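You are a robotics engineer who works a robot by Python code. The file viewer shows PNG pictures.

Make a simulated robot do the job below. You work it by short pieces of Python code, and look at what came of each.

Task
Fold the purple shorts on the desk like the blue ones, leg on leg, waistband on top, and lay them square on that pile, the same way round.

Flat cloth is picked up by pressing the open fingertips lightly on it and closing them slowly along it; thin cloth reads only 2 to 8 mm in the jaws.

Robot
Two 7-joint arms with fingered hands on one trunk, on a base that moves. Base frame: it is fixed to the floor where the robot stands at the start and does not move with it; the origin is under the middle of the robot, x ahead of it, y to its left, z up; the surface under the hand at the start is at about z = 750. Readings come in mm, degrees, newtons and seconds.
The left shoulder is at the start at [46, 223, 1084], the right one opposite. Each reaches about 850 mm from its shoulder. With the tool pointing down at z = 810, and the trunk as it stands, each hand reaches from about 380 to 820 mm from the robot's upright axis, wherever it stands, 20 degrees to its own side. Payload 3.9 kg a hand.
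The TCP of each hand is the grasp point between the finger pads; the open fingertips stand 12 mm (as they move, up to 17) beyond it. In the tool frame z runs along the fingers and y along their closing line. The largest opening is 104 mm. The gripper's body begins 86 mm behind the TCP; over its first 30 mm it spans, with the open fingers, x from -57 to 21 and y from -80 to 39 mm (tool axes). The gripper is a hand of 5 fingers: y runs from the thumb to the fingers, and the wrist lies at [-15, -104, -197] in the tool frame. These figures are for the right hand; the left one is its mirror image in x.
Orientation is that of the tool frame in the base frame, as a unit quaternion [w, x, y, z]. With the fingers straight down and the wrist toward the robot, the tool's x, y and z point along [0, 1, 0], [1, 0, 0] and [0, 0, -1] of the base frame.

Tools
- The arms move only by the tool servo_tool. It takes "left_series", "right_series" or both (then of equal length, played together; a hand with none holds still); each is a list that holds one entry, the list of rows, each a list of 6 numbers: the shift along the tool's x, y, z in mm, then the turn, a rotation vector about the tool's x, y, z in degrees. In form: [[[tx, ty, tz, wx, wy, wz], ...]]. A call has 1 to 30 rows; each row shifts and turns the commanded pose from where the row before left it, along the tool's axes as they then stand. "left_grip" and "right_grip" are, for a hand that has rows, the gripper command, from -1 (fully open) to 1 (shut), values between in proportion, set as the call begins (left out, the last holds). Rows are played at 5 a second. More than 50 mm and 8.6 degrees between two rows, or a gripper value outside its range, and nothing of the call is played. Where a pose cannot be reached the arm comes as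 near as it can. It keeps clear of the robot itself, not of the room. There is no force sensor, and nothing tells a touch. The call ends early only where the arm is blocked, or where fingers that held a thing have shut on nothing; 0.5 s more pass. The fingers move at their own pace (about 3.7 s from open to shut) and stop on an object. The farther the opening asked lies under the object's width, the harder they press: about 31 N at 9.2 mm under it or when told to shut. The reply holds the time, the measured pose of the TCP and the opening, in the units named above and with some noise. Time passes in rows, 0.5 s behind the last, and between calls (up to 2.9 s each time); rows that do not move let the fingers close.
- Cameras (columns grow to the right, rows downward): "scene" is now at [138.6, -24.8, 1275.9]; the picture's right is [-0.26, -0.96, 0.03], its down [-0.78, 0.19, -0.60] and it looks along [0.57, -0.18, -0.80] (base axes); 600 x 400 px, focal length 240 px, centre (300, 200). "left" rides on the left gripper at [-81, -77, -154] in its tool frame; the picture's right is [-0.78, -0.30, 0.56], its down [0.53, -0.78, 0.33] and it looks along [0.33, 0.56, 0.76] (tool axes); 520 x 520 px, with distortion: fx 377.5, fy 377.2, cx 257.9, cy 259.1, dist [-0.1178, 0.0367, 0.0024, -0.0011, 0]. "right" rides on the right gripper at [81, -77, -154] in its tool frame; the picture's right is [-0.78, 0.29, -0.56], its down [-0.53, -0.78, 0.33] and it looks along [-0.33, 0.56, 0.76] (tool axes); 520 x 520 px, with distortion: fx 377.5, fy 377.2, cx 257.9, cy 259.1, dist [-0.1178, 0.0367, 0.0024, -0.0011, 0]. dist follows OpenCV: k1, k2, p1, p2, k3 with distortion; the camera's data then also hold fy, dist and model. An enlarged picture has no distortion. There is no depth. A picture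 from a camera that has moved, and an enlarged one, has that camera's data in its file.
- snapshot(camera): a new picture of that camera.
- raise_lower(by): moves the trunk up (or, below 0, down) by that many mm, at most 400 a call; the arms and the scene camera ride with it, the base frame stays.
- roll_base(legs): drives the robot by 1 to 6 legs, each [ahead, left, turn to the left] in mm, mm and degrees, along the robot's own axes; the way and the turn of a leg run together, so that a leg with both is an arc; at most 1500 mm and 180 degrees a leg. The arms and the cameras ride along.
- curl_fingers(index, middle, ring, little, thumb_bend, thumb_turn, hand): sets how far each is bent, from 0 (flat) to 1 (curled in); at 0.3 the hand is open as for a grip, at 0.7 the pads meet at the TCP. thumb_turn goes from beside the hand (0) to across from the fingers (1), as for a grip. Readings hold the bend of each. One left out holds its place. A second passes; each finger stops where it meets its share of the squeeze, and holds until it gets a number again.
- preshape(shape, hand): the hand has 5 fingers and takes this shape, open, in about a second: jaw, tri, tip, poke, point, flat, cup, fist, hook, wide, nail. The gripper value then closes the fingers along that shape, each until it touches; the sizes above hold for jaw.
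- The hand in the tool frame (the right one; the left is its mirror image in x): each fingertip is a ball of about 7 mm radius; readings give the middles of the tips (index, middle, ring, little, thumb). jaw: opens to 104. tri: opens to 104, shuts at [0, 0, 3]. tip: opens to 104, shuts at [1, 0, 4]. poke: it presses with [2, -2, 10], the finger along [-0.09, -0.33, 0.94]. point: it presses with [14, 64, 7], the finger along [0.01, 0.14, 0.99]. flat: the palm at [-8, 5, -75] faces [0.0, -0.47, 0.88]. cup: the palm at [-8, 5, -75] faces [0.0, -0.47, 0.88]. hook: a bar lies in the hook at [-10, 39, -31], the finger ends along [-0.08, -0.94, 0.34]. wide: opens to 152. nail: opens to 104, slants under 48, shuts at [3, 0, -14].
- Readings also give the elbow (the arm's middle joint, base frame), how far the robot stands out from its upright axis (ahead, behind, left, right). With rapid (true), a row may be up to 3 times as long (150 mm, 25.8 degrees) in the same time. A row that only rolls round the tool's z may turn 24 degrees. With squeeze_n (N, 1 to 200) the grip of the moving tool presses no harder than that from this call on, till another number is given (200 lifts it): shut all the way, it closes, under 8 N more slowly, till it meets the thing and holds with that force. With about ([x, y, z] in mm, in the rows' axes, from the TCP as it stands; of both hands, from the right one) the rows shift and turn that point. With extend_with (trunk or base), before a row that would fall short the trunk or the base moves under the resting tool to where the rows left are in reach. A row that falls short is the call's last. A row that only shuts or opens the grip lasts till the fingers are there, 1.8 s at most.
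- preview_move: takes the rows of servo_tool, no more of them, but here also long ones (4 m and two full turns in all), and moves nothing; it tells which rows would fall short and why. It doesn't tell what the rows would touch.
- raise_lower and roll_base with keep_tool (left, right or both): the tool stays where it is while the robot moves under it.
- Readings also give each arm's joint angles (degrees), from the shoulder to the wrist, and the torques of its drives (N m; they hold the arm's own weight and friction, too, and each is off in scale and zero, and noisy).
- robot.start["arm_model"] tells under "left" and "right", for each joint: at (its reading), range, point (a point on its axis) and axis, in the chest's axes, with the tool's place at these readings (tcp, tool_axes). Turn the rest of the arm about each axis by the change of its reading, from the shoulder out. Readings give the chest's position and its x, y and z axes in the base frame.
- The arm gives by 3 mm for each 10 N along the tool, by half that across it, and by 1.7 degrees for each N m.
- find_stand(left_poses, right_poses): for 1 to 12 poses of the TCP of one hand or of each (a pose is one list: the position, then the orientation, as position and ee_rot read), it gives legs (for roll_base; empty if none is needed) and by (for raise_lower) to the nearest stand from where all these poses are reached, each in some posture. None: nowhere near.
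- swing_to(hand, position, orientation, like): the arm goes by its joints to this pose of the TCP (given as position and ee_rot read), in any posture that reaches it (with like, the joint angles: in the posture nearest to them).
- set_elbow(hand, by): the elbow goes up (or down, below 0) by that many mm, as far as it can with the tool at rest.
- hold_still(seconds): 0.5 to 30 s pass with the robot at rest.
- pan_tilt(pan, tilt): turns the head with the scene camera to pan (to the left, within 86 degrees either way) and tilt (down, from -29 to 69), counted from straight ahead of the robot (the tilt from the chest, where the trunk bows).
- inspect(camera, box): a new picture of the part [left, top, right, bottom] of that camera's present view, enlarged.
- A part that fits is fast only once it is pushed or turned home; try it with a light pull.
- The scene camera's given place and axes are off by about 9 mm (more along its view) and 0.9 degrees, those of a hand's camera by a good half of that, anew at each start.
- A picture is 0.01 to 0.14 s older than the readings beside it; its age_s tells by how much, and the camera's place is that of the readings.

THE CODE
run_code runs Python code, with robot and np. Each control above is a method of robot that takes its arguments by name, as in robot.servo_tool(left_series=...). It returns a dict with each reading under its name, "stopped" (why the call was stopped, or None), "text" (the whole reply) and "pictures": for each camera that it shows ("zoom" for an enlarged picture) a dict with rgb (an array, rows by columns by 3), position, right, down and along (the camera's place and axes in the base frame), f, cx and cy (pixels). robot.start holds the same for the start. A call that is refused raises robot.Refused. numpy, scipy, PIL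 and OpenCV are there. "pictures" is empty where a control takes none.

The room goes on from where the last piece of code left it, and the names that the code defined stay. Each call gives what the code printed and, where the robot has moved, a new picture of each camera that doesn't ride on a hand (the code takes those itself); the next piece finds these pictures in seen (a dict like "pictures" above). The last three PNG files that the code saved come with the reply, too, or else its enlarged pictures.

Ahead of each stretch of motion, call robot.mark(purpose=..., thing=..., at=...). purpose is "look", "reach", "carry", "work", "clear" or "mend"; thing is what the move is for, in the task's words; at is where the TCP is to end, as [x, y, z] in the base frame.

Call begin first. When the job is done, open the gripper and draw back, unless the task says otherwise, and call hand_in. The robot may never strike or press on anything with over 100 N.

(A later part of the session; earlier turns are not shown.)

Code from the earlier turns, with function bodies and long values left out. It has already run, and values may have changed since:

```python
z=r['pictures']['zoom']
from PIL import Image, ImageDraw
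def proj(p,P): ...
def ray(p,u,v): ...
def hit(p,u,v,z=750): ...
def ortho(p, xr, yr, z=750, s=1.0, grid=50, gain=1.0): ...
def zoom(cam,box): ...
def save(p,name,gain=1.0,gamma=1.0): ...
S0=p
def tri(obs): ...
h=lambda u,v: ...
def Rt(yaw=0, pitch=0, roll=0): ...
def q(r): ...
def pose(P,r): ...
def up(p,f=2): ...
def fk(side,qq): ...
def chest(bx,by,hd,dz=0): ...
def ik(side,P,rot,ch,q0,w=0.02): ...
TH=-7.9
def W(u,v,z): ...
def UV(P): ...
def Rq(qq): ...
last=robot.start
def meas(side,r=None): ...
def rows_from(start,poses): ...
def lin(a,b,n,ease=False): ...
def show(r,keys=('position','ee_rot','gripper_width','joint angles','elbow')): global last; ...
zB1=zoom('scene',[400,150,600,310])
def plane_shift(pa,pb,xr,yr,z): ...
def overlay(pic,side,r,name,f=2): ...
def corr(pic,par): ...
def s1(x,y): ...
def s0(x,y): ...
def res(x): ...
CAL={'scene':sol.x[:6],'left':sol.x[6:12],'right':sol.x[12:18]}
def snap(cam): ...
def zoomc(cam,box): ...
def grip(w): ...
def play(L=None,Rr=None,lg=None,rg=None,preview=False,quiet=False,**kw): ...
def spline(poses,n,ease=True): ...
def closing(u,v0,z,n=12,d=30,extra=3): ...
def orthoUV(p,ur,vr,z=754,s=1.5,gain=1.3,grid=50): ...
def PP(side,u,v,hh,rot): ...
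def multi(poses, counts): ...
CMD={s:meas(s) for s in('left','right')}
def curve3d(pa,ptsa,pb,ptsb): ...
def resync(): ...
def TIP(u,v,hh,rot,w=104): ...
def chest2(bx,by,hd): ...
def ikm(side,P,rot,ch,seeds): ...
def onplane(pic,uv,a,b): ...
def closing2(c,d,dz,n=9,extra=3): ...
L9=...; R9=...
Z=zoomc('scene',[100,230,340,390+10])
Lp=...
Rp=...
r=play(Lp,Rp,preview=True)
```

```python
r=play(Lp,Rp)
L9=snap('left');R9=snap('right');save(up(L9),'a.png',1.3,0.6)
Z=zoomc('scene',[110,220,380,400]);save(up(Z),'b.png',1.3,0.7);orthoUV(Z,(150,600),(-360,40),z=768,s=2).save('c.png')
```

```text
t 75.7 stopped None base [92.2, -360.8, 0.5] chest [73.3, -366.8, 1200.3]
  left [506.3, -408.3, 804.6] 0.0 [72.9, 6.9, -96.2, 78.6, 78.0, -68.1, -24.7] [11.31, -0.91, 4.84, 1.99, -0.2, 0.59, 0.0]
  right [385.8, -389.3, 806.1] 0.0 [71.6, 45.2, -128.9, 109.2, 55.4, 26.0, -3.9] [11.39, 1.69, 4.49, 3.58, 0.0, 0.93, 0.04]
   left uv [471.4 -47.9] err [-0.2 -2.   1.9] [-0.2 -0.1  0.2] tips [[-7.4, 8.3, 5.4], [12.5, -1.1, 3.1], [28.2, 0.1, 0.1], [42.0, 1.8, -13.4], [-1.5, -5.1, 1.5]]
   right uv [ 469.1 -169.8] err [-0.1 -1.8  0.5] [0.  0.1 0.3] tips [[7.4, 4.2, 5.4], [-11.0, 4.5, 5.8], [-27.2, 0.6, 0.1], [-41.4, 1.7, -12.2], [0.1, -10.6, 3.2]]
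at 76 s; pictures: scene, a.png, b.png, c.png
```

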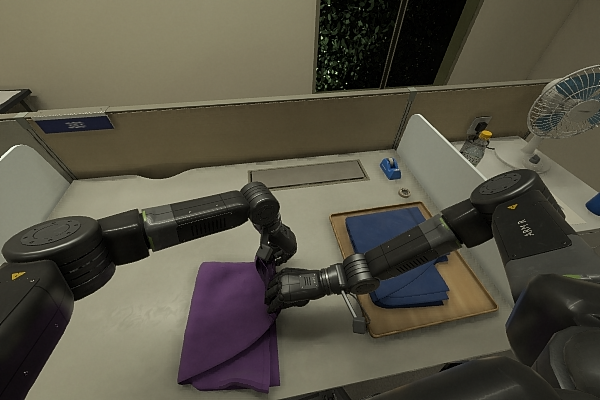

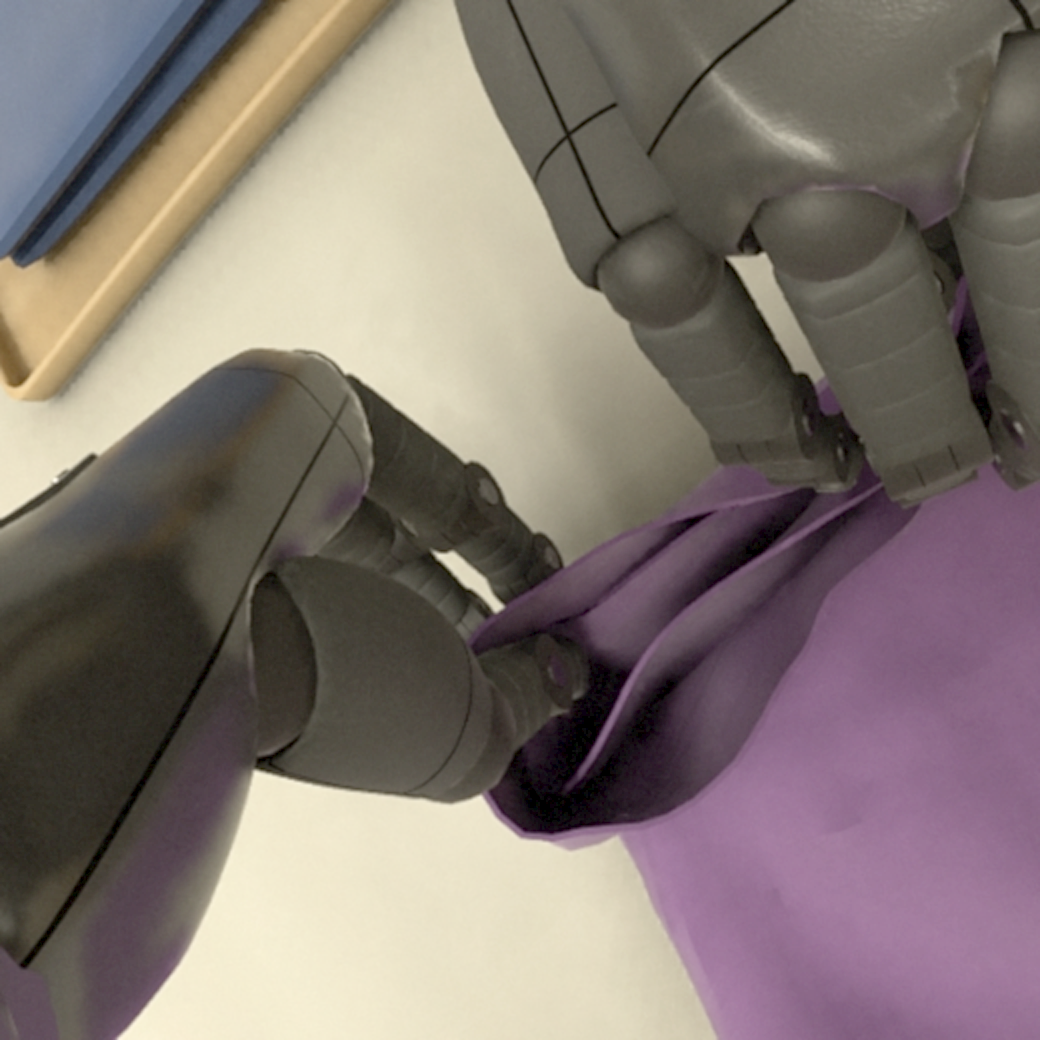

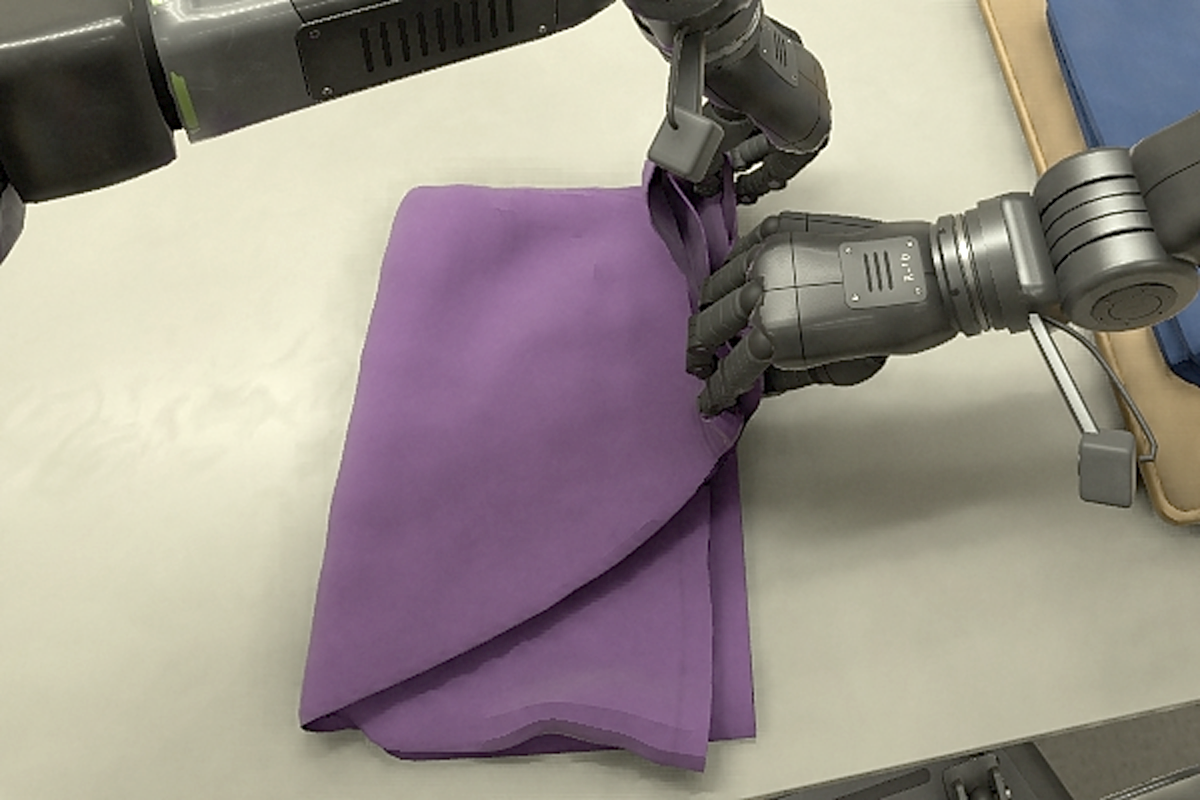

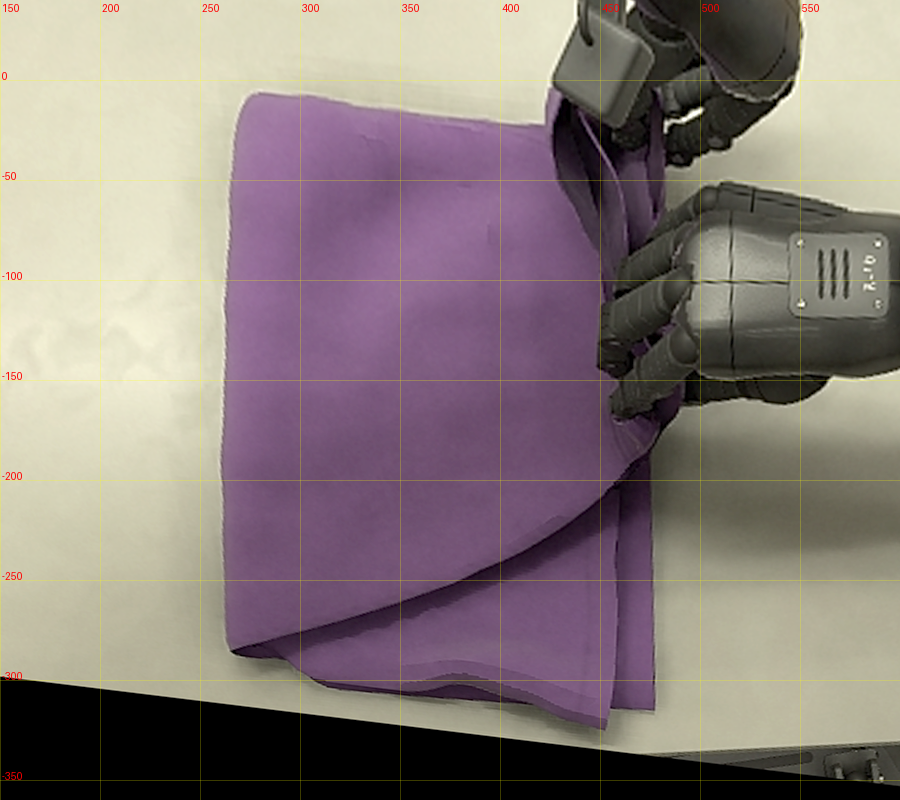

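```python
Lp=multi([CMD['left'],PP('left',480,-45,34,Rt(TH-90,-24))],[3])
Rp=multi([CMD['right'],PP('right',480,-168,33,Rt(TH+90,34))],[3])
r=play(Lp,Rp)
def TH_(u,v,hh,rot,w): return (W(u,v,750+hh)-rot.apply([0,-(w/2+7),3.5]),rot)
Lp=multi([CMD['left'],TH_(480,-45,38,Rt(TH-90,-16),28),TH_(492,-45,38,Rt(TH-90,-6),55)],[5,5])
Rp=multi([CMD['right'],TIP(474,-168,36,Rt(TH+90,22),28),TIP(478,-168,32,Rt(TH+90,8),55)],[5,5])
r=play(Lp,Rp,preview=True)
if 'every row' in r['text']:
    r=play(Lp,Rp,lg=grip(55),rg=grip(60))
    L9=snap('left');R9=snap('right');save(up(L9),'a.png',1.3,0.6);save(up(R9),'c.png',1.3,0.6)
    Z=zoomc('scene',[170,220,350,340]);save(up(Z),'b.png',1.3,0.6)
```

```text
t 76.9 stopped None base [92.2, -360.8, 0.5] chest [73.2, -366.9, 1200.3]
  left [507.4, -420.8, 788.8] 0.0 [70.9, 5.3, -96.0, 75.4, 77.5, -65.9, -26.7] [11.59, -0.96, 4.49, 1.58, -0.19, 0.62, -0.07]
  right [386.6, -400.7, 788.5] 0.0 [71.8, 45.2, -129.6, 108.4, 55.2, 22.9, -3.9] [10.22, 2.06, 4.5, 3.55, -0.02, 0.83, 0.04]
   left uv [483.6 -45.1] err [-0.4 -2.3  2.1] [ 0.2 -0.3 -0. ] tips [[-7.4, 8.3, 5.4], [12.5, -1.1, 3.1], [28.2, 0.1, 0.1], [42.0, 1.8, -13.4], [-1.5, -5.1, 1.5]]
   right uv [ 480.3 -167.5] err [ 0.3 -1.4 -0.1] [-0.2 -0.2  0.3] tips [[7.4, 4.2, 5.4], [-11.0, 4.5, 5.8], [-27.2, 0.6, 0.1], [-41.4, 1.7, -12.2], [0.1, -10.6, 3.2]]
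every row is in reach
left fingertips at the last pose, as now bent (base frame): [[494.0, -472.0, 784.0], [514.0, -466.0, 787.0], [529.0, -469.0, 790.0], [543.0, -474.0, 802.0], [500.0, -460.0, 788.0]]
right fingertips at the last pose, as now bent (base frame): [[376.0, -429.0, 777.0], [394.0, -431.0, 776.0], [409.0, -437.0, 780.0], [424.0, -440.0, 793.0], [381.0, -445.0, 776.0]]
t 79.4 stopped None base [92.2, -360.8, 0.5] chest [73.0, -366.8, 1200.5]
  left [502.4, -465.3, 789.2] 54.6 [65.1, 8.5, -89.7, 75.8, 83.1, -54.0, -35.8] [10.94, -3.28, 4.6, 2.71, 0.44, 0.71, -0.07]
  right [381.7, -434.0, 781.0] 59.9 [69.3, 49.4, -114.1, 118.6, 56.2, -18.7, -2.4] [11.19, 2.36, 5.25, 2.81, 0.08, 0.83, -0.02]
   left uv [528.3 -43.9] err [ 0.9 -1.8  1.3] [ 0.1 -0.2 -0. ] tips [[-5.7, 33.7, 4.3], [11.4, 34.9, 4.2], [27.0, 35.4, -0.5], [42.6, 37.0, -11.6], [0.6, -34.5, 2.8]]
   right uv [ 513.9 -167.8] err [ 0.1 -1.3  0.3] [-0.1 -0.1 -0.2] tips [[5.5, 36.8, 3.3], [-10.7, 37.1, 3.9], [-27.9, 38.8, -0.1], [-41.4, 39.8, -11.7], [-0.3, -37.7, 2.7]]
at 79 s; pictures: scene, a.png, c.png, b.png
```

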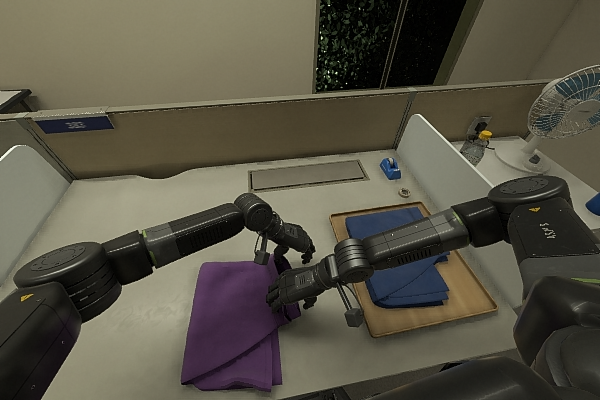

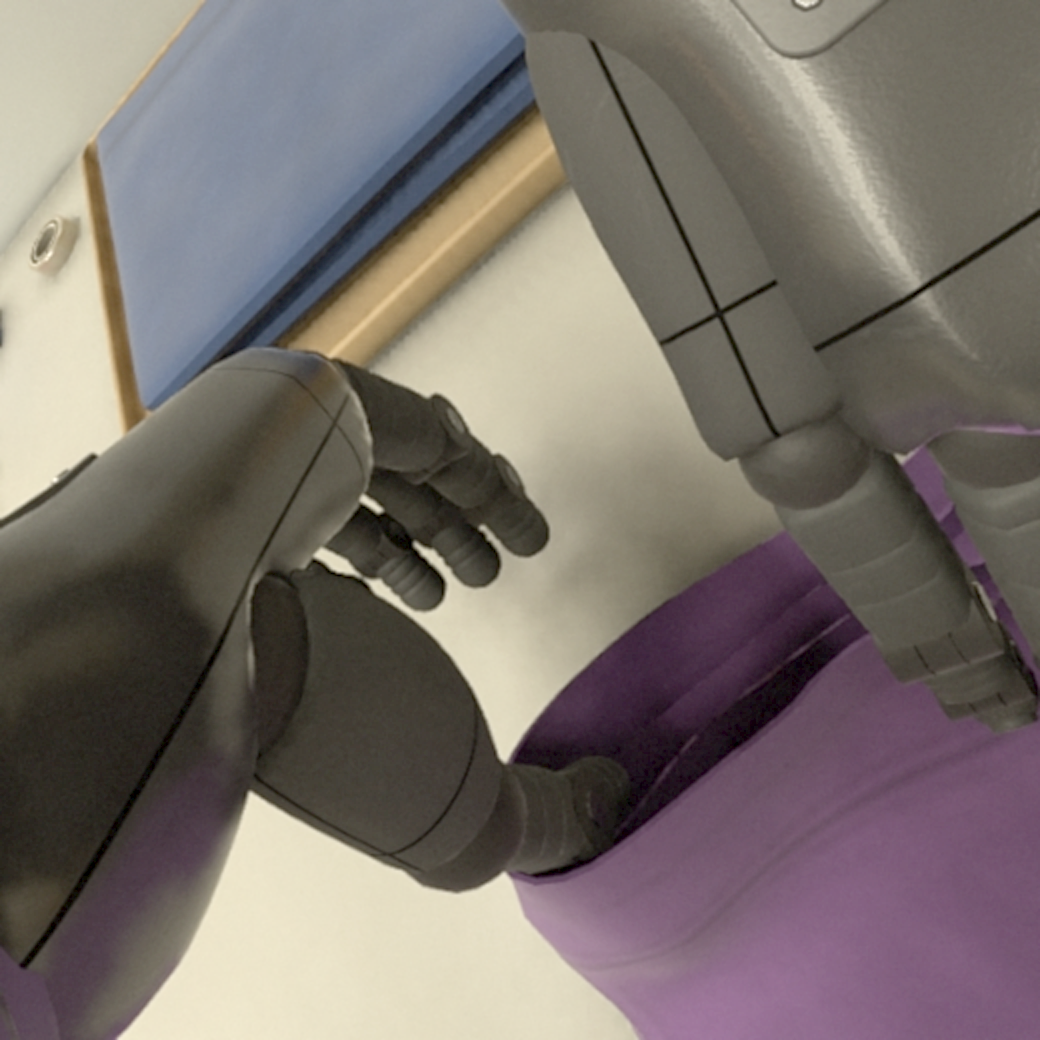

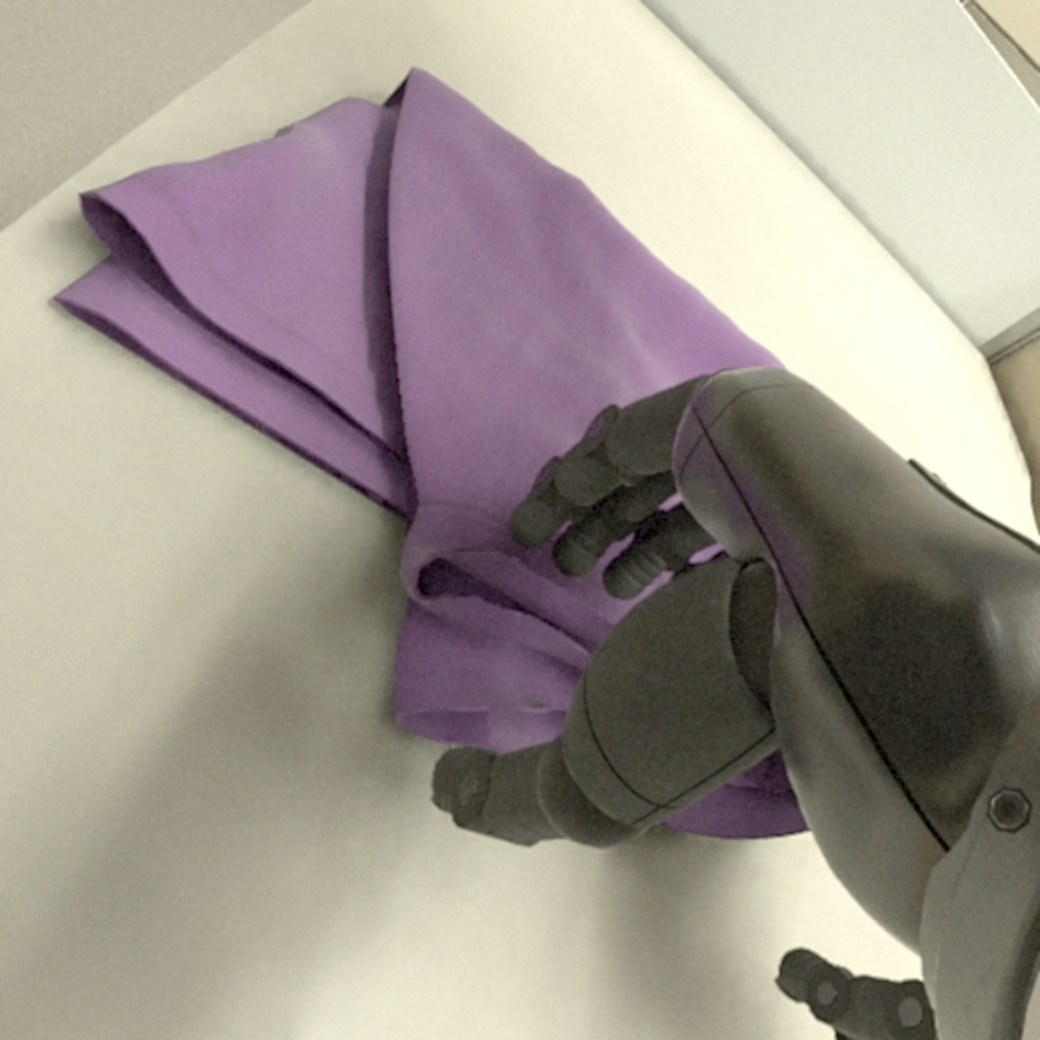

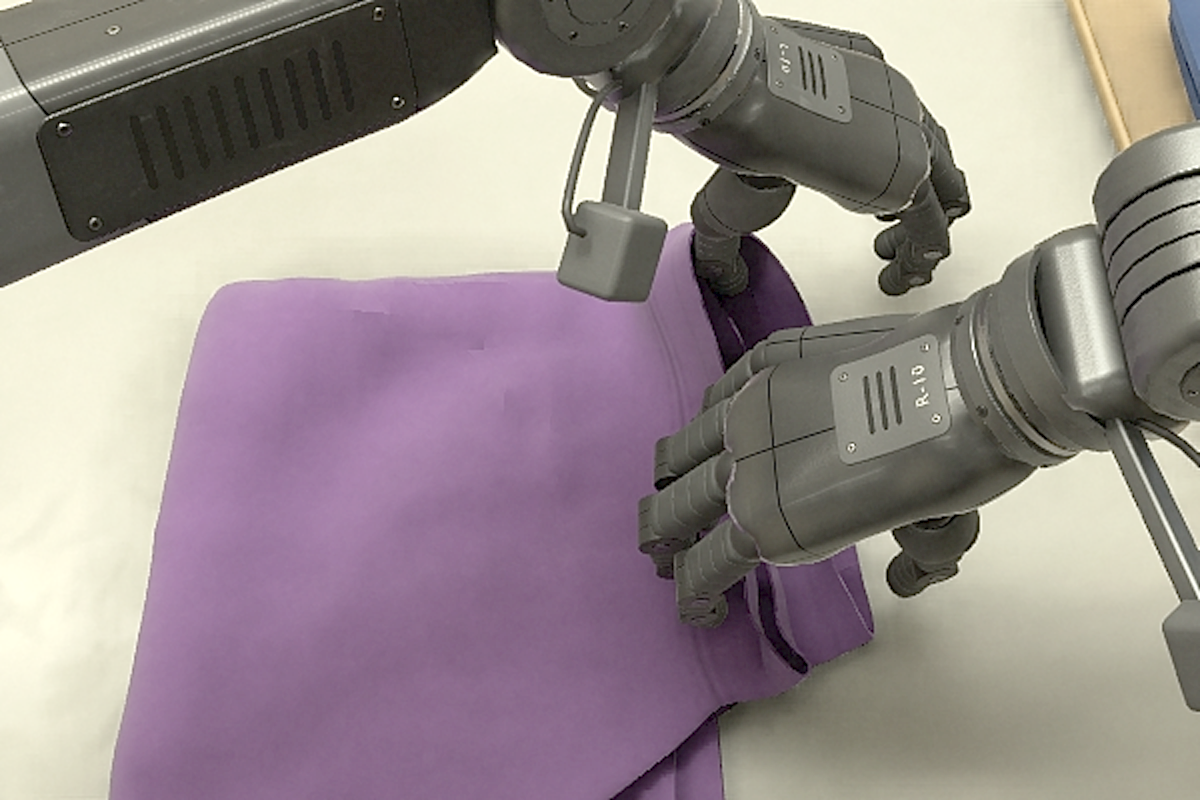

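```python
robot.mark(purpose='clear',thing='waistband of the purple shorts, smoothed on the way out',at=list(W(560,-168,800)))
Lp=multi([CMD['left'],TH_(502,-45,33,Rt(TH-90,-3),55),TH_(535,-45,32,Rt(TH-90,0),55),TH_(542,-45,55,Rt(TH-90,2),55)],[3,6,2])
Rp=multi([CMD['right'],TIP(483,-168,18,Rt(TH+90,-2),60),TIP(526,-168,13,Rt(TH+90,-4),60),TIP(533,-172,45,Rt(TH+90,-4),60)],[3,6,2])
r=play(Lp,Rp,preview=True)
if 'every row' in r['text']:
    r=play(Lp,Rp)
    L9=snap('left');R9=snap('right');save(up(L9),'a.png',1.3,0.6);save(up(R9),'c.png',1.3,0.6)
    Z=zoomc('scene',[170,220,350,340]);save(up(Z),'b.png',1.3,0.6)
```

```text
every row is in reach
left fingertips at the last pose, as now bent (base frame): [[484.0, -547.0, 808.0], [501.0, -551.0, 809.0], [517.0, -553.0, 813.0], [533.0, -556.0, 825.0], [500.0, -480.0, 807.0]]
right fingertips at the last pose, as now bent (base frame): [[370.0, -453.0, 795.0], [386.0, -455.0, 795.0], [403.0, -456.0, 799.0], [418.0, -455.0, 811.0], [365.0, -528.0, 801.0]]
t 82.2 stopped None base [92.2, -360.8, 0.5] chest [73.1, -367.2, 1200.4]
  left [495.2, -514.6, 811.0] 54.6 [62.9, 5.4, -85.3, 74.3, 85.3, -51.0, -38.2] [10.56, -4.25, 4.59, 3.16, 0.6, 0.86, -0.1]
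  right [370.3, -490.5, 801.3] 59.9 [75.9, 55.0, -115.2, 125.8, 60.3, -33.2, -3.4] [10.54, 1.11, 5.16, 2.42, 0.08, 0.58, 0.01]
   left uv [578.2 -44.3] err [ 0.5 -1.9  1.3] [-0.1 -0.  -0. ] tips [[-5.7, 33.7, 4.3], [11.4, 34.9, 4.2], [27.0, 35.4, -0.5], [42.6, 37.0, -11.6], [0.6, -34.5, 2.8]]
   right uv [ 571.5 -171.3] err [ 0.5 -1.9  0.2] [ 0.1 -0.1 -0.2] tips [[5.5, 36.8, 3.3], [-11.6, 37.3, 3.6], [-27.9, 38.8, -0.1], [-41.4, 39.8, -11.7], [-0.3, -37.7, 2.7]]
at 82 s; pictures: scene, a.png, c.png, b.png
```

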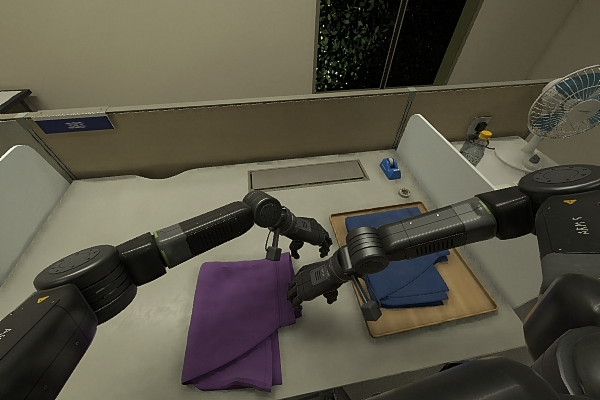

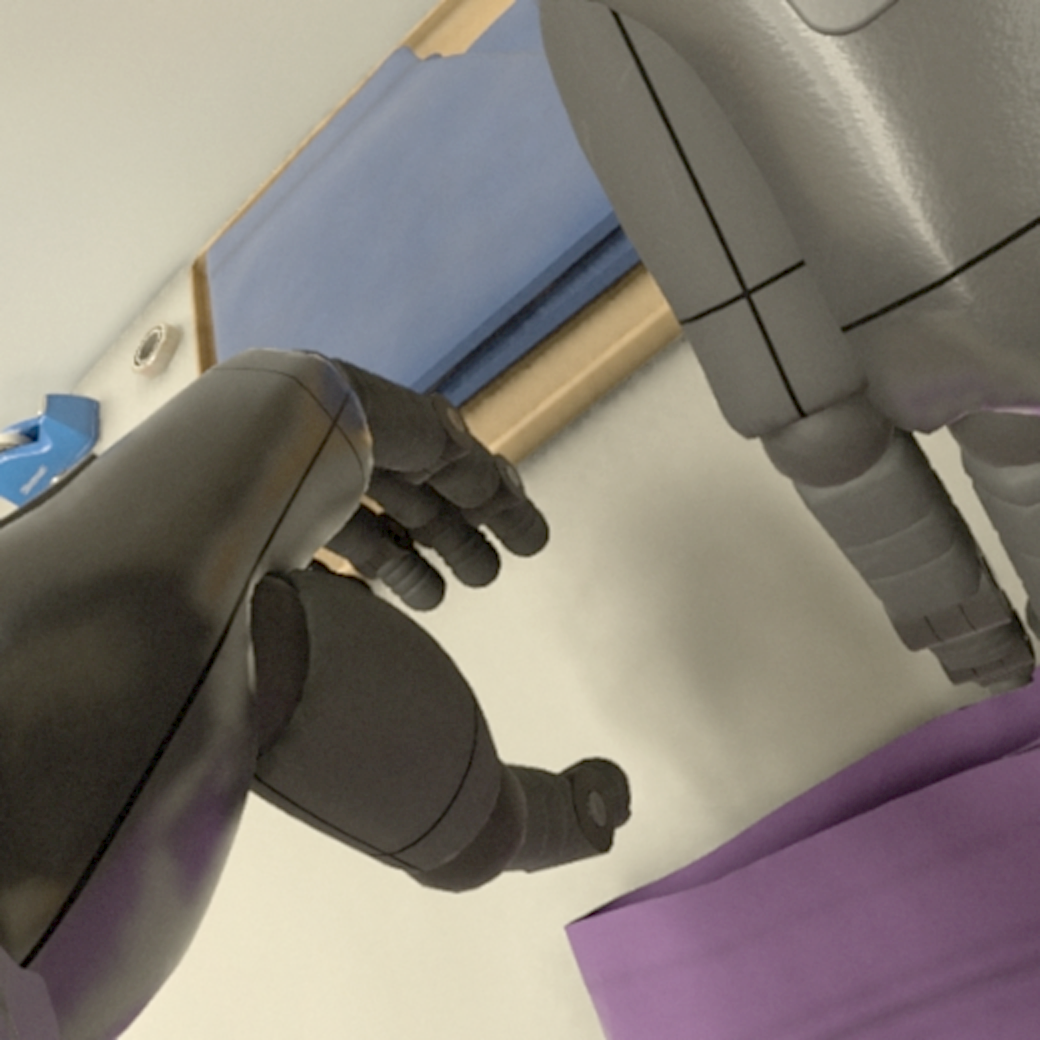

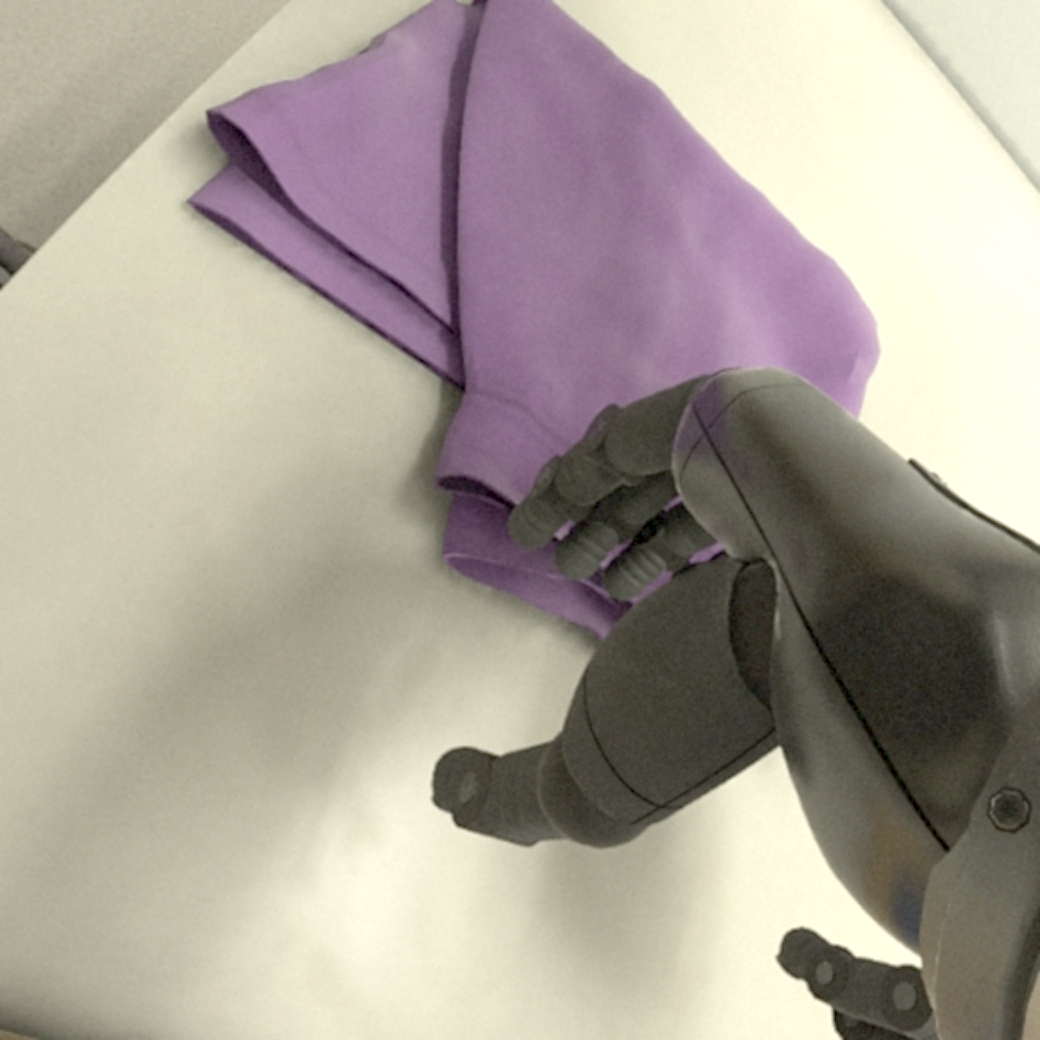

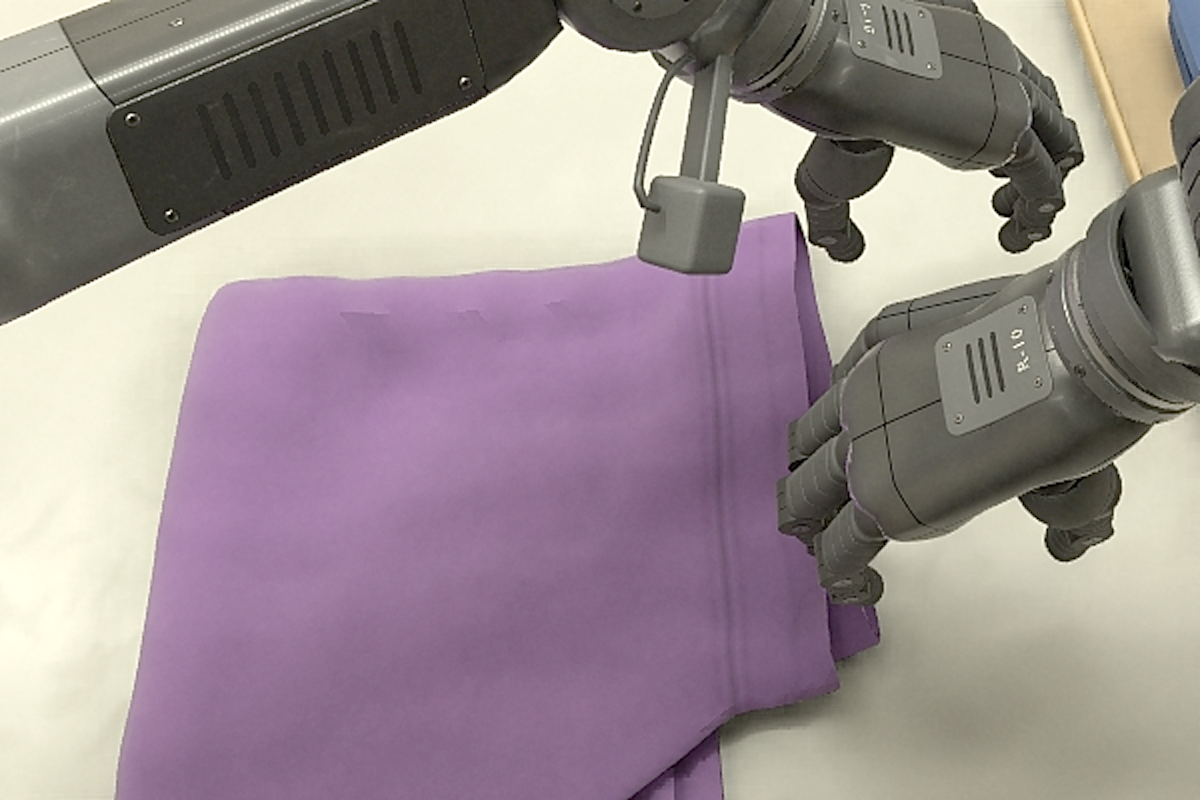

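```python
Zp=zoomc('scene',[150,230,330,400]);orthoUV(Zp,(200,600),(-360,40),z=765,s=2).save('a.png')
zc=corr(z,CAL['scene']);zB1c=corr(zB1,CAL['scene'])
save(up(zB1),'b.png',1.3,0.7)
Zb=zoomc('scene',[320,195,500,345]);save(up(Zb),'c.png',1.3,0.7);print(Zb['rgb'].shape,zB1['rgb'].shape)
```

```text
(400, 600, 3) (400, 600, 3)
at 82 s; pictures: a.png, b.png, c.png
```

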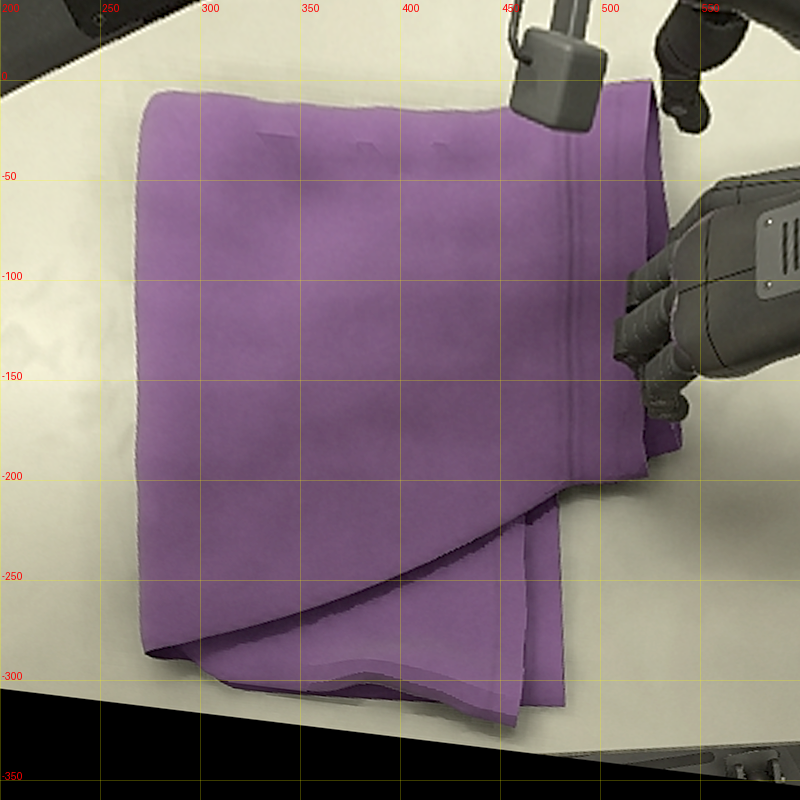

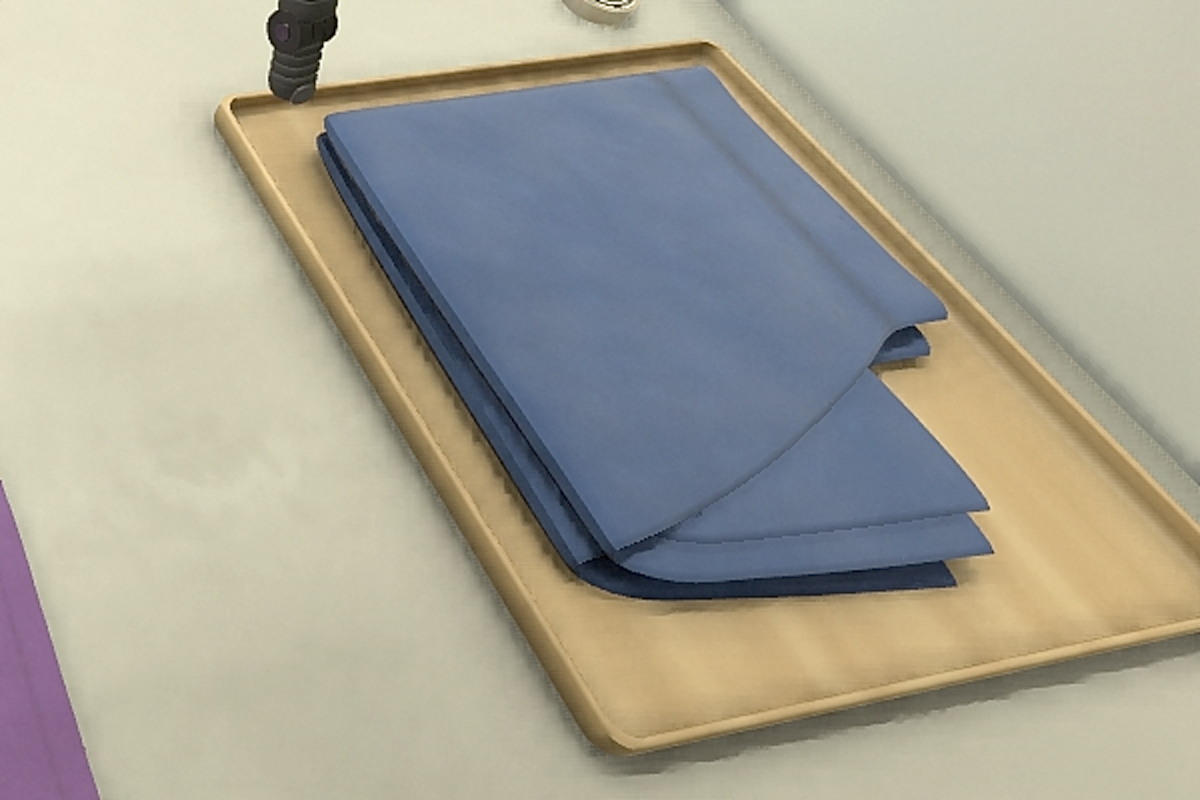

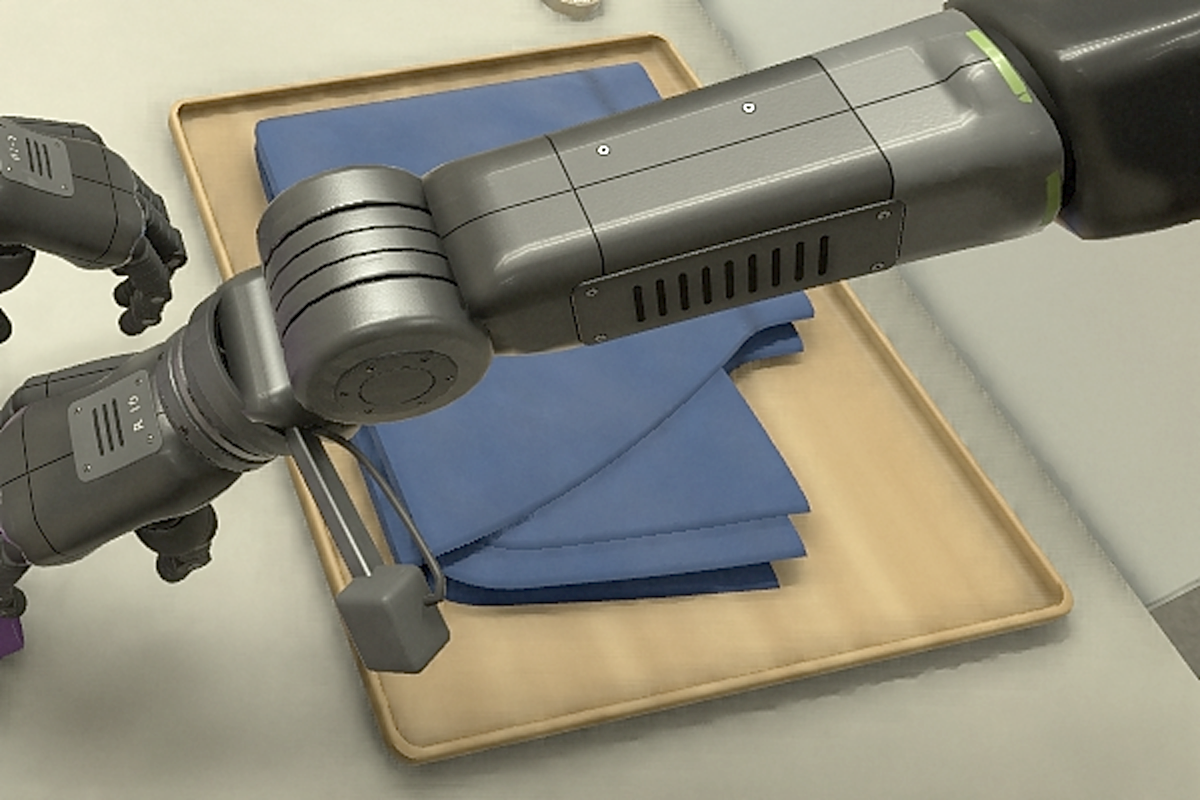

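```python
PB={'farleft':[(zc,161,89),(zB1c,*h(329,116)),(Zb,*h(259,122))],
'farright':[(zc,351,69),(zB1c,*h(707,68)),(Zb,*h(641,64))],
'waistnear':[(zc,474,182),(zB1c,*h(947,319)),(Zb,*h(814,317))],
'waistlow':[(zc,466,199),(zB1c,*h(930,354)),(Zb,*h(803,350))],
'nearleft':[(zc,314,279),(zB1c,*h(619,550)),(Zb,*h(434,558))],
'hem1':[(zc,497,264),(zB1c,*h(989,510)),(Zb,*h(809,512))],
'hem2':[(zc,499,283),(zB1c,*h(993,552)),(Zb,*h(806,555))],
'hem3':[(zc,481,300),(zB1c,*h(956,586)),(Zb,*h(779,587))],
'trayFL':[(zB1c,*h(233,99)),(Zb,*h(183,105))],'trayNL':[(zc,322,364),(zB1c,*h(622,743)),(Zb,*h(412,752))],'trayFR':[(zc,349,59),(zB1c,*h(705,41)),(Zb,*h(655,35))]}
PX={}
for k,o in PB.items():
    PX[k],e=tri(o);print(k,PX[k],e)
for a,b in(('farleft','farright'),('nearleft','farleft')):
    d=PX[b]-PX[a];print(a,b,np.degrees(np.arctan2(d[1],d[0])).round(1),np.linalg.norm(d).round())
S0c=corr(S0,CAL['scene'])
print('leg',hit(S0c,452,297,0).round(),'base rim',[hit(S0c,*uv,150).round() for uv in[(287,338),(260,346),(237,365),(218,398),(313,342),(337,357),(352,378),(362,398)]])
```

```text
farleft [ 615.8 -678.   778. ] [0.3, 0.1, 0.1]
farright [ 601.2 -939.3  775.1] [0.5, 0.5, 0.0]
waistnear [ 414.5 -927.3  773. ] [0.2, 0.2, 0.1]
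waistlow [ 403.1 -918.2  760.1] [0.3, 0.3, 0.2]
nearleft [ 348.1 -659.9  773.6] [1.0, 1.0, 0.2]
hem1 [ 321.6 -852.2  772.5] [0.1, 0.1, 0.2]
hem2 [ 304.6 -839.4  768.9] [0.1, 0.3, 0.3]
hem3 [ 297.4 -826.2  754.2] [0.3, 0.3, 0.2]
trayFL [ 652.4 -642.9  762.5] [0.5, 0.5]
trayNL [ 276.7 -616.5  757.2] [0.4, 0.4, 0.1]
trayFR [ 629.8 -973.8  763.5] [0.7, 0.9, 0.3]
farleft farright -93.2 262.0
nearleft farleft -3.9 268.0
leg [ 254. -937.    0.] base rim [array([270., -58., 150.]), array([270.,  53., 150.]), array([230., 148., 150.]), array([148., 224., 150.]), array([ 229., -157.,  150.]), array([ 156., -234.,  150.]), array([  78., -266.,  150.]), array([  14., -280.,  150.])]
at 82 s; pictures: none, as the robot has not moved
```

```python
robot.mark(purpose='reach',thing='cross fold of the folded purple shorts',at=list(W(292,-236,765)))
RL=Rt(TH-90,6);RR=Rt(TH+90,-6)
# reach check for the laying poses from the planned stand
THP=-3.6;OP=np.array([619.5,-675.]);VP=np.array([np.cos(np.radians(THP)),np.sin(np.radians(THP))]);UP=np.array([VP[1],-VP[0]])
def WP(u,v,z): return np.r_[OP+u*UP+v*VP,z]
for side,P,rot in [('left',WP(270,-58,1030),Rt(THP-90,32)),('right',WP(270,-226,1030),Rt(THP+90,-20)),('left',WP(45,-58,800),Rt(THP-90,45)),('right',WP(45,-226,800),Rt(THP+90,-28))]:
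    x,e,ea,el=ik(side,P,rot,chest2(70,-620,0),np.array(last[side+'_joint angles']));print(' ',side,P.round(),x.round(),round(e,1),round(ea,1),el.round())
Lp=multi([CMD['left'],(W(520,-50,838),Rt(TH-90,3)),(W(350,-66,838),RL),(W(291,-68,812),RL)],[3,5,4])
Rp=multi([CMD['right'],(W(515,-188,832),Rt(TH+90,-5)),(W(350,-230,832),RR),(W(293,-236,806),RR)],[3,5,4])
r=play(Lp,Rp,preview=True)
if 'every row' in r['text']:
    r=play(Lp,Rp,lg=grip(66),rg=grip(66))
    L9=snap('left');R9=snap('right');overlay(L9,'left',last,'a.png');overlay(R9,'right',last,'b.png')
    im=np.hstack([np.asarray(orthoUV(x,(200,500),(-340,20),z=762,s=2)) for x in(L9,R9)]);Image.fromarray(im).save('c.png')
```

```text
left [ 545. -941. 1030.] [ 73. -19. -60.  41. 104. -50. -58.] 0.0 0.0 [ 376. -519. 1111.]
  right [ 377. -930. 1030.] [103.  80. -93. 124. 108. -84. -42.] 0.0 0.0 [  163. -1160.  1215.]
  left [ 559. -716.  800.] [  46.    2.  -45.   36.  121.  -68. -106.] 0.0 0.0 [ 324. -399.  974.]
  right [ 391. -706.  800.] [  83.   28. -115.  111.   71.  -58.    2.] 0.0 0.0 [ 378. -981. 1149.]
every row is in reach
left fingertips at the last pose, as now bent (base frame): [[501.0, -262.0, 813.0], [517.0, -265.0, 813.0], [533.0, -267.0, 817.0], [549.0, -270.0, 829.0], [516.0, -194.0, 807.0]]
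right fingertips at the last pose, as now bent (base frame): [[344.0, -170.0, 799.0], [362.0, -173.0, 799.0], [378.0, -173.0, 803.0], [392.0, -172.0, 815.0], [340.0, -245.0, 808.0]]
t 85.8 stopped None base [92.2, -360.8, 0.5] chest [73.1, -363.7, 1199.9]
  left [511.5, -228.7, 813.9] 65.5 [56.8, 45.8, -75.5, 89.7, 106.9, -58.2, -70.4] [9.48, 3.95, 4.71, 3.02, 0.91, 0.4, -0.06]
  right [345.0, -206.9, 806.5] 65.0 [66.9, 3.2, -103.0, 104.0, 47.9, -54.8, 29.0] [13.0, -2.74, 6.98, 2.87, -0.23, 0.62, -0.02]
   left uv [292.7 -67.4] err [ 0.4 -1.8  1.9] [ 0.  -0.2  0.1] tips [[-6.0, 39.9, 4.7], [11.3, 40.2, 4.5], [27.8, 40.7, 0.2], [43.0, 42.2, -12.4], [0.1, -40.6, 2.6]]
   right uv [ 294.  -235.3] err [ 0.5 -1.1  0.5] [ 0.3  0.  -0.3] tips [[5.9, 40.6, 4.1], [-11.3, 40.9, 4.6], [-27.8, 39.9, -0.1], [-41.6, 38.8, -10.8], [0.6, -40.6, 3.5]]
at 86 s; pictures: scene, a.png, b.png, c.png
```

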